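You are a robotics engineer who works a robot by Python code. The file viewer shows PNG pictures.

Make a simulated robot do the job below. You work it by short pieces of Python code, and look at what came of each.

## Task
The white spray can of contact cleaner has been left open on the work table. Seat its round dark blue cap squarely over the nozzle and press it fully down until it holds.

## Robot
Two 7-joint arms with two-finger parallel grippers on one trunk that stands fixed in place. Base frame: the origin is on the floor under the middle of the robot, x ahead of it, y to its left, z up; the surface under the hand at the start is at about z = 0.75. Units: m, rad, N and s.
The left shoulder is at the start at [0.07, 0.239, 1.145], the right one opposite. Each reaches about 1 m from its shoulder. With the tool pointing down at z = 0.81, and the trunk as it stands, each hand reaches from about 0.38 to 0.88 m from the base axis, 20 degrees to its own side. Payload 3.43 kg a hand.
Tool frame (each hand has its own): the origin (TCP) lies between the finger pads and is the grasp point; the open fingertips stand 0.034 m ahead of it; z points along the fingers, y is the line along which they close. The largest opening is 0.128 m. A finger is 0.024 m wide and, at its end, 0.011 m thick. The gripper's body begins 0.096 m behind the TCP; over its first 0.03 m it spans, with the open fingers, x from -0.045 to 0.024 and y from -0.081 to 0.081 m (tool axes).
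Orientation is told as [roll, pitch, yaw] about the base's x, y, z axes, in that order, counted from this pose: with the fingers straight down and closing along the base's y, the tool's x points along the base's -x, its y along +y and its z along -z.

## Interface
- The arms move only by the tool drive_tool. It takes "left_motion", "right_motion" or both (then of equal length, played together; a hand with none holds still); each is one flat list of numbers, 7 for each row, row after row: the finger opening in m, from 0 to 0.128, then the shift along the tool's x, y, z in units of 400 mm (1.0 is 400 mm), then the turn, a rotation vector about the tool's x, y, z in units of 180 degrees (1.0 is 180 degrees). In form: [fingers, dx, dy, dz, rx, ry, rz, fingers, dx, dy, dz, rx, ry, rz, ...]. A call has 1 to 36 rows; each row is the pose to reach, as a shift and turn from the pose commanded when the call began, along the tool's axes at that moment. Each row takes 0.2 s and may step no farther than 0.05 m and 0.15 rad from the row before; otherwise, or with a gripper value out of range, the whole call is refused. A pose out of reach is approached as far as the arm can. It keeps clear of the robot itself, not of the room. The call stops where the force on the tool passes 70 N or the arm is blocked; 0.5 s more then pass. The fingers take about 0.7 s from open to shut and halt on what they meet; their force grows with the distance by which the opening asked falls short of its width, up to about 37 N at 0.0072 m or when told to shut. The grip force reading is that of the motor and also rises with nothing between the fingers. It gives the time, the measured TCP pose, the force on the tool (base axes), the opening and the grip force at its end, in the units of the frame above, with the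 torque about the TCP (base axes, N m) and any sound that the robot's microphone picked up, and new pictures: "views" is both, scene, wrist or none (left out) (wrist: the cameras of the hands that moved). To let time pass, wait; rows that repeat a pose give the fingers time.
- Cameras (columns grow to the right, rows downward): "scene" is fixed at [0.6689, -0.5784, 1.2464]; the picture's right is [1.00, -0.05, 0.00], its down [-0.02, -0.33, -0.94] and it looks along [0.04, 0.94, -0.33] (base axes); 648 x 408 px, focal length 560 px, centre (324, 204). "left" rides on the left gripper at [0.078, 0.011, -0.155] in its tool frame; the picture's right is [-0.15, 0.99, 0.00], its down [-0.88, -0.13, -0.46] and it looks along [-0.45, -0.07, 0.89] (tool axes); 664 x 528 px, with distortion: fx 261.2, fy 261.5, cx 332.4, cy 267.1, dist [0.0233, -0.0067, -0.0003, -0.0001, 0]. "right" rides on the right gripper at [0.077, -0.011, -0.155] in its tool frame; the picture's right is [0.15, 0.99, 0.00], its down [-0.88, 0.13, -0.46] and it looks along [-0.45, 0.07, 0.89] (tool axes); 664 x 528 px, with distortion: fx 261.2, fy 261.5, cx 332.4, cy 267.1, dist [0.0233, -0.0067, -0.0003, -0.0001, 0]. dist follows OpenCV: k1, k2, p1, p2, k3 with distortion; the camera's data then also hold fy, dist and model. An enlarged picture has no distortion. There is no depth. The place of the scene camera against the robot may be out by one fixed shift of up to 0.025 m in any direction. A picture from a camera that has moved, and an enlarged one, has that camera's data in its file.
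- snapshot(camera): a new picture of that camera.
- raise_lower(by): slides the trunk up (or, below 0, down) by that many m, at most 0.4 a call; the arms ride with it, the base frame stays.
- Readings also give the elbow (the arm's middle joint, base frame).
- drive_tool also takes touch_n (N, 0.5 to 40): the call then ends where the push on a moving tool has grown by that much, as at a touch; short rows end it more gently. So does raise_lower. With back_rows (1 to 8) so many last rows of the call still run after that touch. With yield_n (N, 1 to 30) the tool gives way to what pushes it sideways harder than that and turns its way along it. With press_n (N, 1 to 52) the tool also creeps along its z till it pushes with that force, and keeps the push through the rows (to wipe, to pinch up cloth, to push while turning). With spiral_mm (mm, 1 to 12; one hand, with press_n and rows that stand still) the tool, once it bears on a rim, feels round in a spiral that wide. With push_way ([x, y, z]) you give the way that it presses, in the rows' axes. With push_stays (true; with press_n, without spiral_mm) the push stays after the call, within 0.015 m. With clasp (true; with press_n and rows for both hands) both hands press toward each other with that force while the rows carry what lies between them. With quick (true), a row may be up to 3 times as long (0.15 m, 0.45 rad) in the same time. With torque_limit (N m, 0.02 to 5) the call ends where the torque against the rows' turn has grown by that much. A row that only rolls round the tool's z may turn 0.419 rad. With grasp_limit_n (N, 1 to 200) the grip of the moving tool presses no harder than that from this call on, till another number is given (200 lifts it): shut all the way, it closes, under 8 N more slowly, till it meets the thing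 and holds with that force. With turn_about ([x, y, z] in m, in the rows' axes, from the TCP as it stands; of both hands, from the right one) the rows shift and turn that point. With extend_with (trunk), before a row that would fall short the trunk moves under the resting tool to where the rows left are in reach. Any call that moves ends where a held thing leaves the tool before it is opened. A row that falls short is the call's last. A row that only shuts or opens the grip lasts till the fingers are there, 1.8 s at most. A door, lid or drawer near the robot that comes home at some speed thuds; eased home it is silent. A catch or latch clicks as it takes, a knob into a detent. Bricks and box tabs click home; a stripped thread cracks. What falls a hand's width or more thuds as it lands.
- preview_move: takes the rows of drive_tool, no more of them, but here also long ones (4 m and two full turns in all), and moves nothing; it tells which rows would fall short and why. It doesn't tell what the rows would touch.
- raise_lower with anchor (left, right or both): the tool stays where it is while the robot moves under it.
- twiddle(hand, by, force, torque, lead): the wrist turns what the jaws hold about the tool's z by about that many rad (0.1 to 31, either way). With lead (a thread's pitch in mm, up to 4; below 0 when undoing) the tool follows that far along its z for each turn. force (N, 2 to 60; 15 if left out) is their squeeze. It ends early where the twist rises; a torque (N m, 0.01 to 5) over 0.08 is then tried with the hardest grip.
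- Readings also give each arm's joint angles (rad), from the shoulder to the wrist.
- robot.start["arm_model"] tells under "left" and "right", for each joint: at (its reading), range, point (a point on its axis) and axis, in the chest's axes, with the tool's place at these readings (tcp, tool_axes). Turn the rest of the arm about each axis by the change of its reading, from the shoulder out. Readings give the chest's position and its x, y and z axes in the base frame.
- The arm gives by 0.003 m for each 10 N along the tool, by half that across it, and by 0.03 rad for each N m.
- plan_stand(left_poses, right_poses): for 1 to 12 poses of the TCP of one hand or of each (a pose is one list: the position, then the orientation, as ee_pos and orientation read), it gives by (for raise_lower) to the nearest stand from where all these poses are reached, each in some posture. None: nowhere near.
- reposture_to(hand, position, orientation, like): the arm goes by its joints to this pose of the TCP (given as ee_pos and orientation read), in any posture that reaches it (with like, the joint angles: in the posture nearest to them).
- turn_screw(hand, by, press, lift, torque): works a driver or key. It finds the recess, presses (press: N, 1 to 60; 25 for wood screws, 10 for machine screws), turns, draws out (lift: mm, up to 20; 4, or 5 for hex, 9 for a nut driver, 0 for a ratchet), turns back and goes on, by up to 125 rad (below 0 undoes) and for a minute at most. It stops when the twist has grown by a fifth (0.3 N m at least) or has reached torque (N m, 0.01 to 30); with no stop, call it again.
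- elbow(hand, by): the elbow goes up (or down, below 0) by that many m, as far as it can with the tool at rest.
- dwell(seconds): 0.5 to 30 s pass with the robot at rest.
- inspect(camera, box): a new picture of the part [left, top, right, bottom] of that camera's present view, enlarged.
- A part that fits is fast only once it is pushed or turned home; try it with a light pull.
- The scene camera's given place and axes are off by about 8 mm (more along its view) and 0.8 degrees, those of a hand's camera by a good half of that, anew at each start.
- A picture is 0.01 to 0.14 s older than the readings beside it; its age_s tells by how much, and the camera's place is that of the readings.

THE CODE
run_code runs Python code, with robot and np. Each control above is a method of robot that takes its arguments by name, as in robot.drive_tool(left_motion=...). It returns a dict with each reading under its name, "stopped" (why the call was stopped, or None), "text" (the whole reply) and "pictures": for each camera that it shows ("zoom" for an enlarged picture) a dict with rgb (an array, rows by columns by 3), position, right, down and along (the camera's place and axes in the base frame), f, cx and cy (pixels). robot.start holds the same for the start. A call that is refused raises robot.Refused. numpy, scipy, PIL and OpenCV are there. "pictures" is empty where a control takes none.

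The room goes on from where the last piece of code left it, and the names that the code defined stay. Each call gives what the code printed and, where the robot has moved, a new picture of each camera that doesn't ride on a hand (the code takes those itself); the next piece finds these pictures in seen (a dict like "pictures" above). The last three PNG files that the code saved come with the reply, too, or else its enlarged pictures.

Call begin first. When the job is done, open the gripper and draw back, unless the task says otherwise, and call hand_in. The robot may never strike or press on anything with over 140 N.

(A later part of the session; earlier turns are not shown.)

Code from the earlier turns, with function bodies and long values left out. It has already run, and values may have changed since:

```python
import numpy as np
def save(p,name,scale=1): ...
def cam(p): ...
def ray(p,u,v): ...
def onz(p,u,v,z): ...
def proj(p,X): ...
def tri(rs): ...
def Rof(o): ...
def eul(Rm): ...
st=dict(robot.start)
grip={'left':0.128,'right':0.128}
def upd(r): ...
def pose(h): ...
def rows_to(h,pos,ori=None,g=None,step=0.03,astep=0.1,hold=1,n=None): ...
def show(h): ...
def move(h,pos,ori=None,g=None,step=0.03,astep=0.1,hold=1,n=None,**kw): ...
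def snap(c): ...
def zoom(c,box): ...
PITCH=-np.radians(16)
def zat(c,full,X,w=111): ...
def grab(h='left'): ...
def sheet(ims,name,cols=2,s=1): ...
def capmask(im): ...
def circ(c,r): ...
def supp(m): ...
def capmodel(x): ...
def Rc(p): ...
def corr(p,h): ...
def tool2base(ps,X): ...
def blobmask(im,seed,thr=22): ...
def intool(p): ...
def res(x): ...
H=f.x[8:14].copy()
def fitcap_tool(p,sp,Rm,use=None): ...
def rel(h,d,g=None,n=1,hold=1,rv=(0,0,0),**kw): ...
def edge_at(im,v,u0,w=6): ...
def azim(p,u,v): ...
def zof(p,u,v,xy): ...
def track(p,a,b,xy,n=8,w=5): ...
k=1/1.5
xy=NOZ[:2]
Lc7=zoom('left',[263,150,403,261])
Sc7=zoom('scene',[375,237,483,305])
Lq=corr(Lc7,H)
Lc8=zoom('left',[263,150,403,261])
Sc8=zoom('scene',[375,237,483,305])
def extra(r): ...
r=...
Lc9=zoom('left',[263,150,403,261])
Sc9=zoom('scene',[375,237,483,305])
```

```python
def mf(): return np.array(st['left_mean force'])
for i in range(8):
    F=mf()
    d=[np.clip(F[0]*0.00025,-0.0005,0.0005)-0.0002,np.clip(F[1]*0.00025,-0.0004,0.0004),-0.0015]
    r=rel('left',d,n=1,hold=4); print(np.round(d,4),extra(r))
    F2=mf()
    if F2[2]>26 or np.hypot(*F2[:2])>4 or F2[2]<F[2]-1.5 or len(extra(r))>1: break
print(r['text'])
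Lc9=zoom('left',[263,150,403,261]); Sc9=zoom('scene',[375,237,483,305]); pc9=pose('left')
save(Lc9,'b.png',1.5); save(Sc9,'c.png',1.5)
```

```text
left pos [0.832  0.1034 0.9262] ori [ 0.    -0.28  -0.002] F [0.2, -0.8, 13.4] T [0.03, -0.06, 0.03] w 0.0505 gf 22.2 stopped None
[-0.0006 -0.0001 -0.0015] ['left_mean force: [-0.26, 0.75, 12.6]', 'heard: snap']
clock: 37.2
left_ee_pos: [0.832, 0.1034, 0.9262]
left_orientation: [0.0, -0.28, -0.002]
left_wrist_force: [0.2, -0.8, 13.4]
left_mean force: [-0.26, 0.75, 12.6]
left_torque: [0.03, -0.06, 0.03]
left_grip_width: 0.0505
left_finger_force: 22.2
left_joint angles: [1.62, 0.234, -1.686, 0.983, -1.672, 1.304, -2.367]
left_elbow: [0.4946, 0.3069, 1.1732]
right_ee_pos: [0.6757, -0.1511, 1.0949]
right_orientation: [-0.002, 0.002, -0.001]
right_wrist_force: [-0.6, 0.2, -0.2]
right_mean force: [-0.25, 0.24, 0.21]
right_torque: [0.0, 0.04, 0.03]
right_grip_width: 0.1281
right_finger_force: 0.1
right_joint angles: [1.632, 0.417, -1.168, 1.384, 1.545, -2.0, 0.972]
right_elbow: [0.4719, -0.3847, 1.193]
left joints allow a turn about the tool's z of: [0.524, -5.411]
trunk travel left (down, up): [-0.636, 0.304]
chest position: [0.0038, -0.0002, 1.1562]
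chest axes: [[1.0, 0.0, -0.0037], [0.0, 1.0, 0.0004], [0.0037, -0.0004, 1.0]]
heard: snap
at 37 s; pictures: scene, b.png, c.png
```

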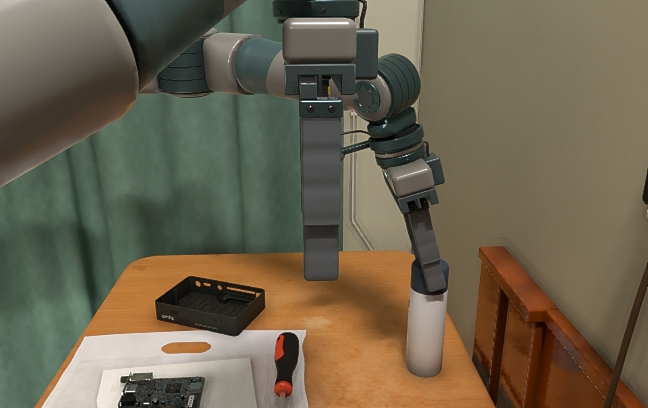

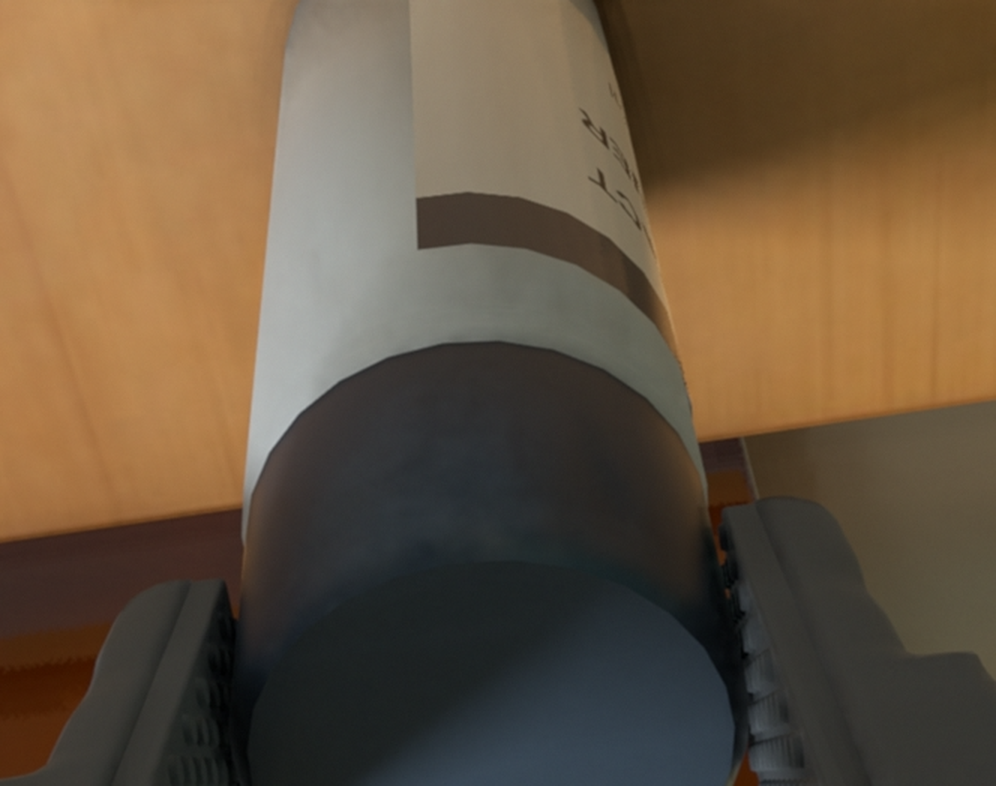

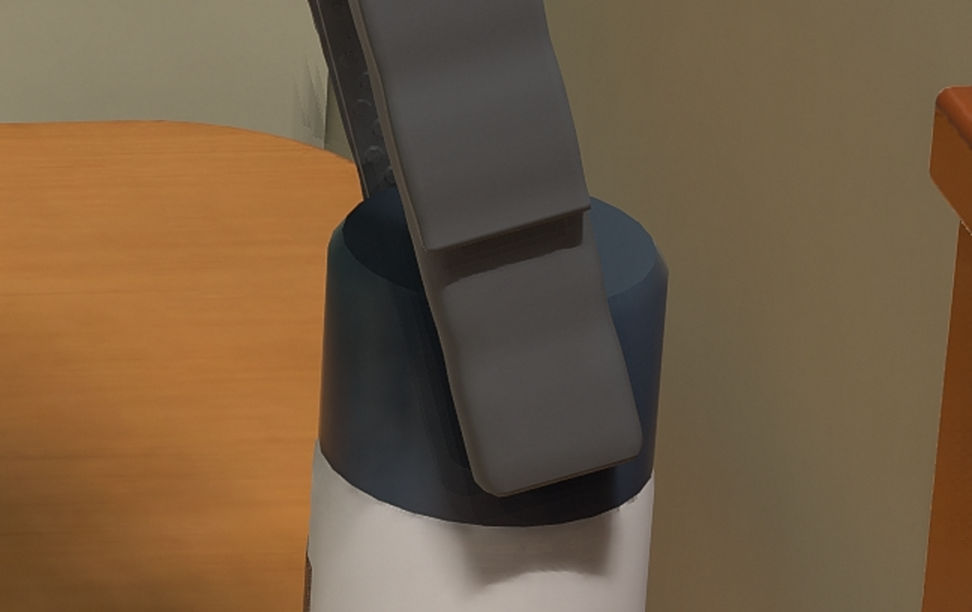

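```python
for i in range(5):
    F=mf()
    d=[np.clip(F[0]*0.00015,-0.0004,0.0004)-0.0002,np.clip(F[1]*0.0001,-0.0003,0.0003),-0.0015]
    r=rel('left',d,n=1,hold=4); print(np.round(d,4),extra(r))
    if mf()[2]>20 or np.hypot(*mf()[:2])>4: break
Sc10=zoom('scene',[375,237,483,305])
for i in range(14):
    F=mf()
    if F[2]<2.0: break
    dz=min(0.002,F[2]*0.0005)
    d=[np.clip(F[0]*0.00015,-0.0004,0.0004)+0.12*dz,np.clip(F[1]*0.0001,-0.0003,0.0003),dz]
    r=rel('left',d,n=1,hold=4); print(np.round(d,4),extra(r))
Sc11=zoom('scene',[375,237,483,305]); Sb11=zoom('scene',[370,320,478,388])
save(Sc10,'a.png'); save(Sc11,'b.png'); save(Sb11,'c.png')
```

```text
left pos [0.8321 0.1035 0.9262] ori [ 0.    -0.28  -0.002] F [-1.1, -0.3, 15.8] T [0.04, 0.01, -0.01] w 0.0505 gf 21.9 stopped None
[-0.0002  0.0001 -0.0015] ['left_mean force: [0.18, 0.25, 15.52]']
left pos [0.8321 0.1035 0.9262] ori [ 0.    -0.28  -0.002] F [-2.3, 0.6, 18.9] T [0.04, 0.02, 0.01] w 0.0505 gf 22.4 stopped None
[-0.0002  0.     -0.0015] ['left_mean force: [-1.21, 0.07, 18.9]']
left pos [0.8319 0.1035 0.9261] ori [-0.001 -0.284 -0.005] F [0.7, 0.3, 21.4] T [0.03, -0.03, 0.01] w 0.0505 gf 22.3 stopped None
[-0.0004  0.     -0.0015] ['left_mean force: [-0.01, 0.47, 20.64]']
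left pos [0.8318 0.1033 0.9261] ori [-0.001 -0.284 -0.005] F [0.6, 2.2, 18.3] T [0.1, -0.08, -0.03] w 0.0505 gf 21.6 stopped None
[0.0002 0.     0.002 ] ['left_mean force: [0.88, 1.43, 17.8]']
left pos [0.8318 0.1033 0.9261] ori [-0.001 -0.284 -0.005] F [2.0, 2.1, 14.0] T [0.01, -0.07, 0.0] w 0.0505 gf 21.8 stopped None
[0.0004 0.0001 0.002 ] ['left_mean force: [0.87, 0.43, 14.31]']
left pos [0.8322 0.1033 0.9262] ori [ 0.002 -0.283  0.   ] F [-1.2, 1.3, 10.8] T [0.05, -0.1, 0.02] w 0.0505 gf 22.1 stopped None
[0.0004 0.     0.002 ] ['left_mean force: [-0.82, 1.02, 10.84]']
left pos [0.8319 0.1033 0.9263] ori [ 0.002 -0.283  0.   ] F [0.5, -0.3, 8.1] T [-0.02, -0.14, 0.06] w 0.0505 gf 21.5 stopped None
[0.0001 0.0001 0.002 ] ['left_mean force: [-0.01, -0.15, 7.96]']
left pos [0.8324 0.1032 0.9264] ori [-0.001 -0.279 -0.003] F [-0.3, -0.2, 3.6] T [0.02, -0.11, -0.03] w 0.0505 gf 21.8 stopped None
[ 0.0002 -0.      0.002 ] ['left_mean force: [-0.53, 0.37, 4.27]']
left pos [0.8346 0.1035 0.9273] ori [-0.003 -0.277 -0.003] F [0.2, -1.0, 1.3] T [-0.1, -0.09, 0.03] w 0.0505 gf 21.9 stopped None
[0.0002 0.     0.002 ] ['left_mean force: [-0.22, -0.36, 1.11]']
at 48 s; pictures: scene, a.png, b.png, c.png
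```

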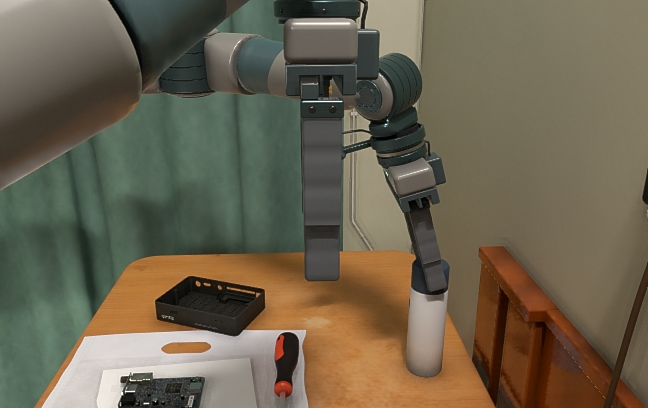

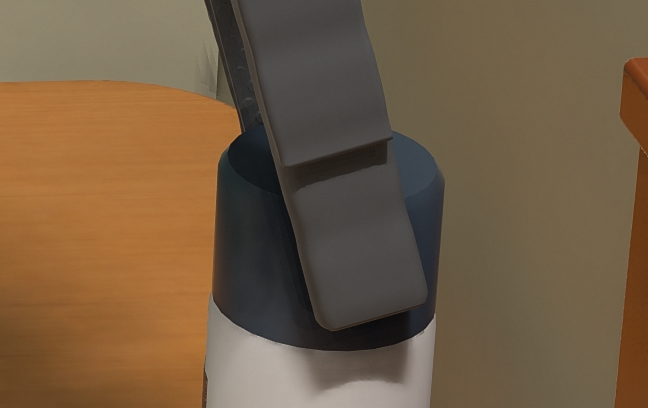

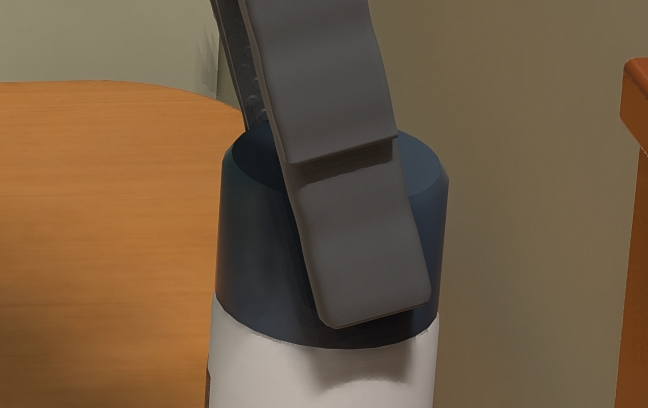

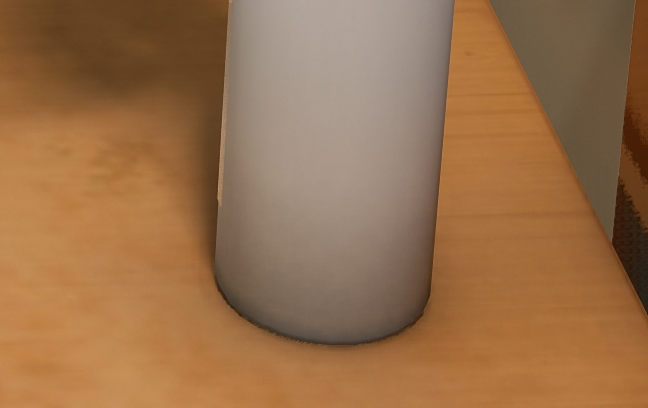

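```python
r=rel('left',[-0.0004,0,0.005],n=4,hold=5); print(extra(r))
Sc12=zoom('scene',[375,237,483,305]); Sb12=zoom('scene',[370,320,478,388])
sheet([Sc11['rgb'],Sc12['rgb'],Sb11['rgb'],Sb12['rgb']],'a.png')
```

```text
left pos [0.8342 0.1033 0.9299] ori [-0.001 -0.273 -0.001] F [-0.2, -1.4, -2.4] T [0.02, 0.03, 0.02] w 0.0505 gf 21.9 stopped None
['left_mean force: [0.21, 0.34, -1.65]']
at 49 s; pictures: scene, a.png
```

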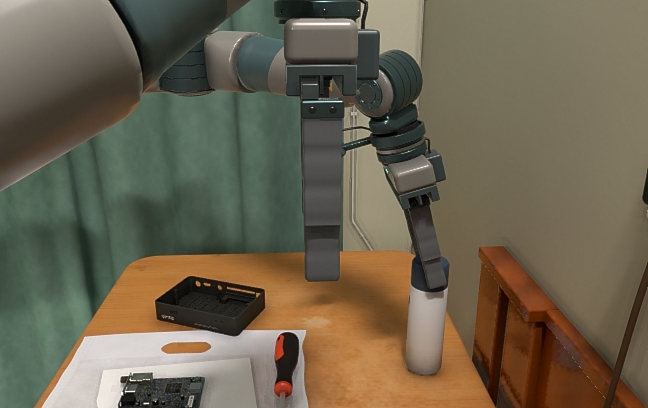

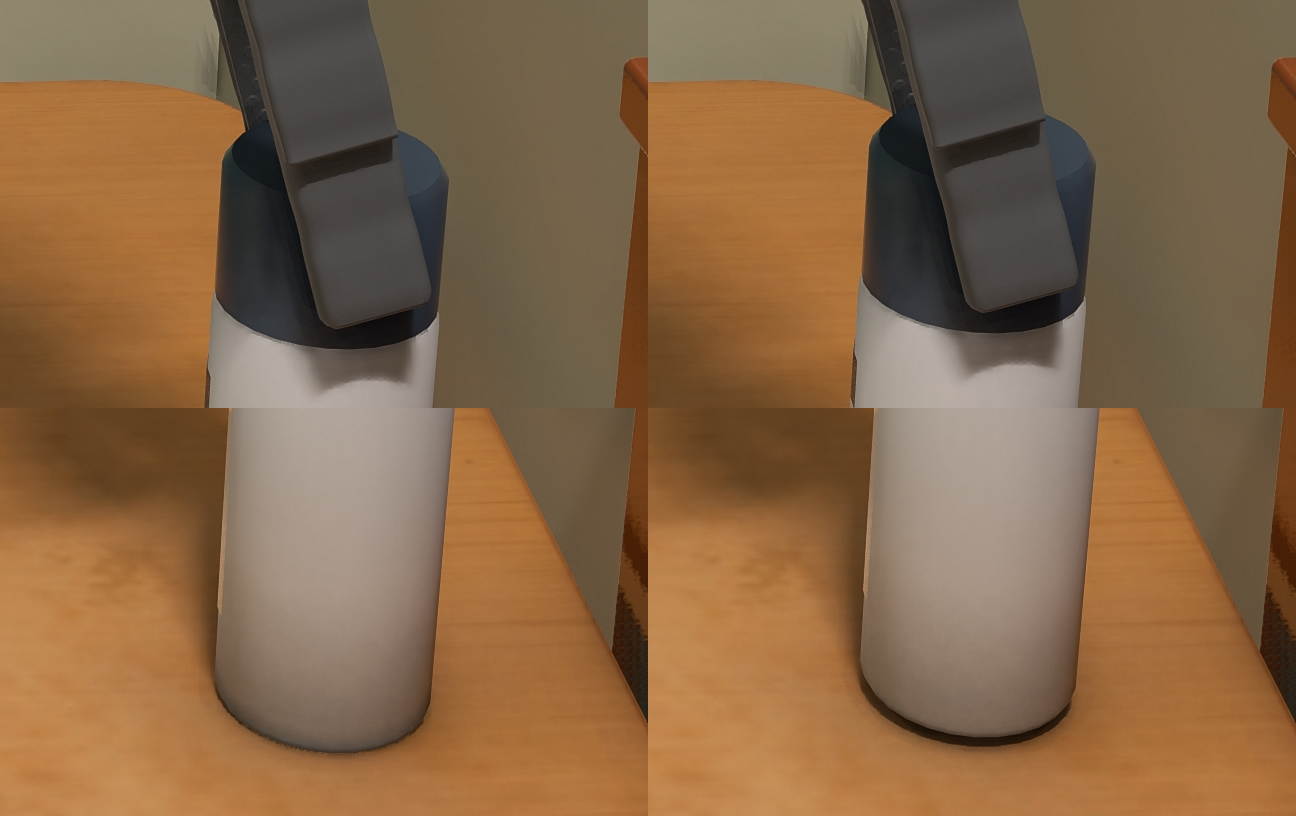

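```python
r=rel('left',[0,0,-0.005],n=5,hold=4); print(extra(r))
if mf()[2]<0.0:
    r=rel('left',[0,0,-0.001],n=1,hold=4); print(extra(r))
if mf()[2]>-0.3:
    rows=[]
    for g in [0.048,0.052,0.056,0.062,0.07,0.08,0.09,0.09,0.09]: rows+=[g,0,0,0,0,0,0]
    r=upd(robot.drive_tool(left_motion=rows)); grip['left']=0.09; show('left'); print(extra(r))
Sc13=zoom('scene',[345,230,505,390]); Lc13=zoom('left',[233,130,433,290])
save(Sc13,'a.png',1.5); save(Lc13,'b.png')
```

```text
left pos [0.8341 0.1048 0.9284] ori [ 0.001 -0.276 -0.002] F [0.3, -0.9, 0.7] T [-0.04, -0.02, 0.0] w 0.0505 gf 21.7 stopped None
['left_mean force: [-0.36, -0.31, 0.6]']
left pos [0.834  0.1044 0.9284] ori [ 0.003 -0.276 -0.004] F [-0.1, -0.2, 0.0] T [-0.03, -0.03, 0.02] w 0.0893 gf 0.1 stopped None
['left_mean force: [-0.22, -0.01, 0.15]']
at 54 s; pictures: scene, a.png, b.png
```

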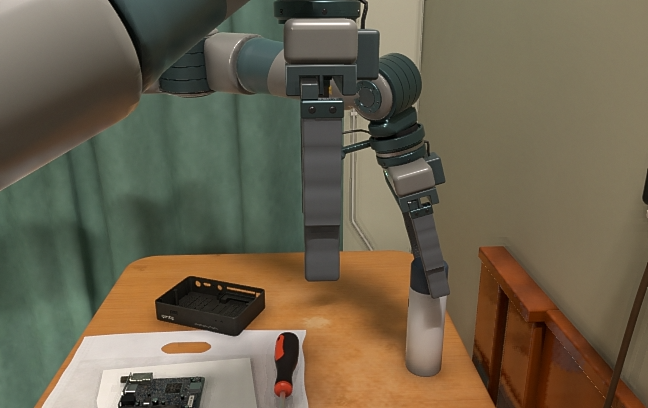

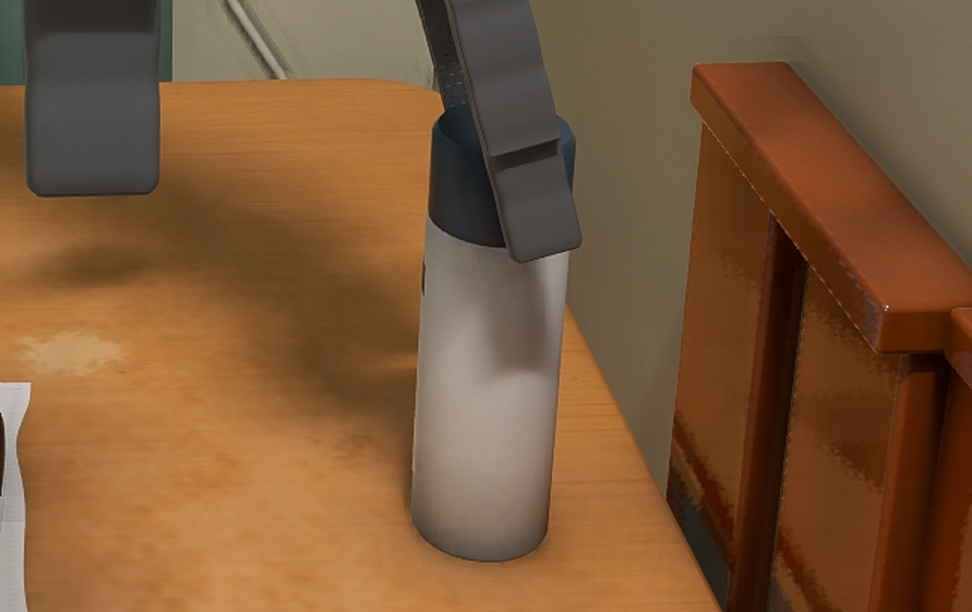

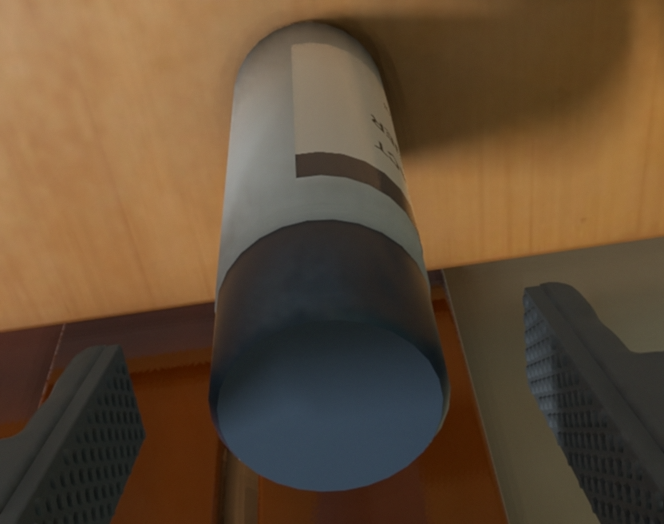

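```python
r=rel('left',[-0.02,0,0.08],n=6,hold=1); print(extra(r))
r=move('left',[0.68,0.22,1.07],[0,PITCH*0.5,0],g=0.128,hold=2); print(extra(r))
r=upd(robot.dwell(seconds=2)); print(extra(r))
Sc14=zoom('scene',[320,250,480,390]); Sc15=zoom('scene',[375,245,483,313]); Lf=snap('left')
save(Sc14,'a.png',1.3); save(Sc15,'b.png',1.3); save(Lf,'c.png')
```

```text
left pos [0.8134 0.1042 1.0069] ori [ 0.003 -0.278 -0.004] F [-0.1, -0.7, -1.2] T [-0.01, 0.02, -0.01] w 0.0893 gf 0.1 stopped None
[]
left pos [0.68   0.2207 1.0712] ori [-0.001 -0.139  0.006] F [0.3, -0.1, 0.4] T [0.02, -0.01, 0.0] w 0.1275 gf 0.1 stopped None
['left_mean force: [-0.28, -0.08, -0.02]']
['left_mean force: [0.22, 0.03, 0.1]']
at 61 s; pictures: scene, a.png, b.png, c.png
```

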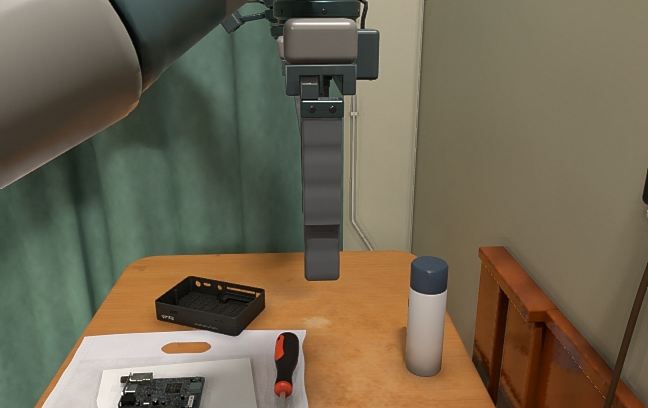

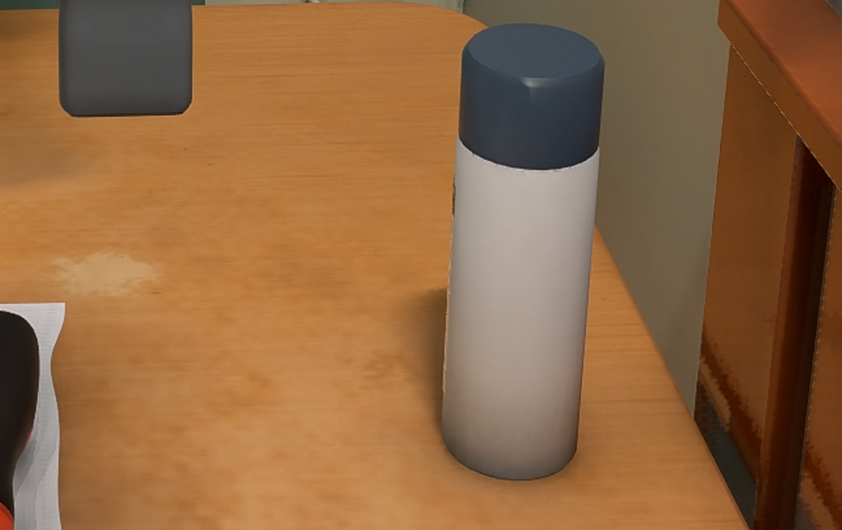

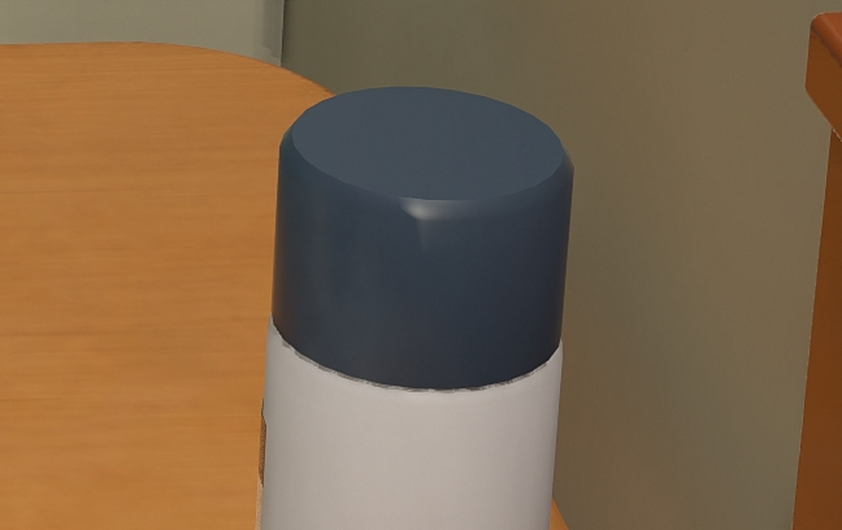

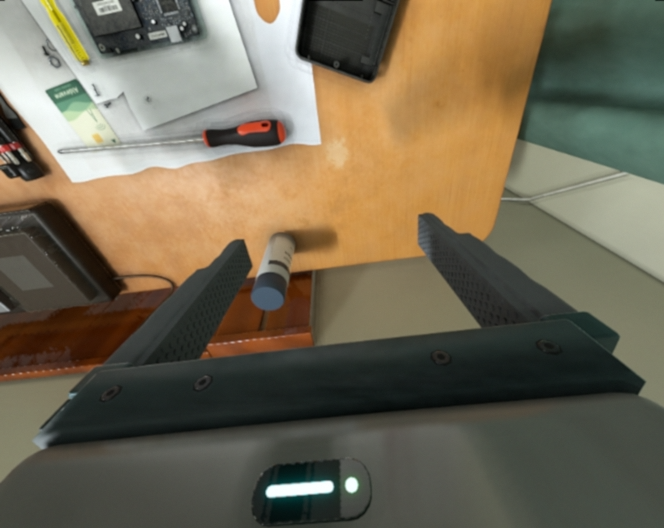

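Request:
hand_in()

```text
Handed in.
```

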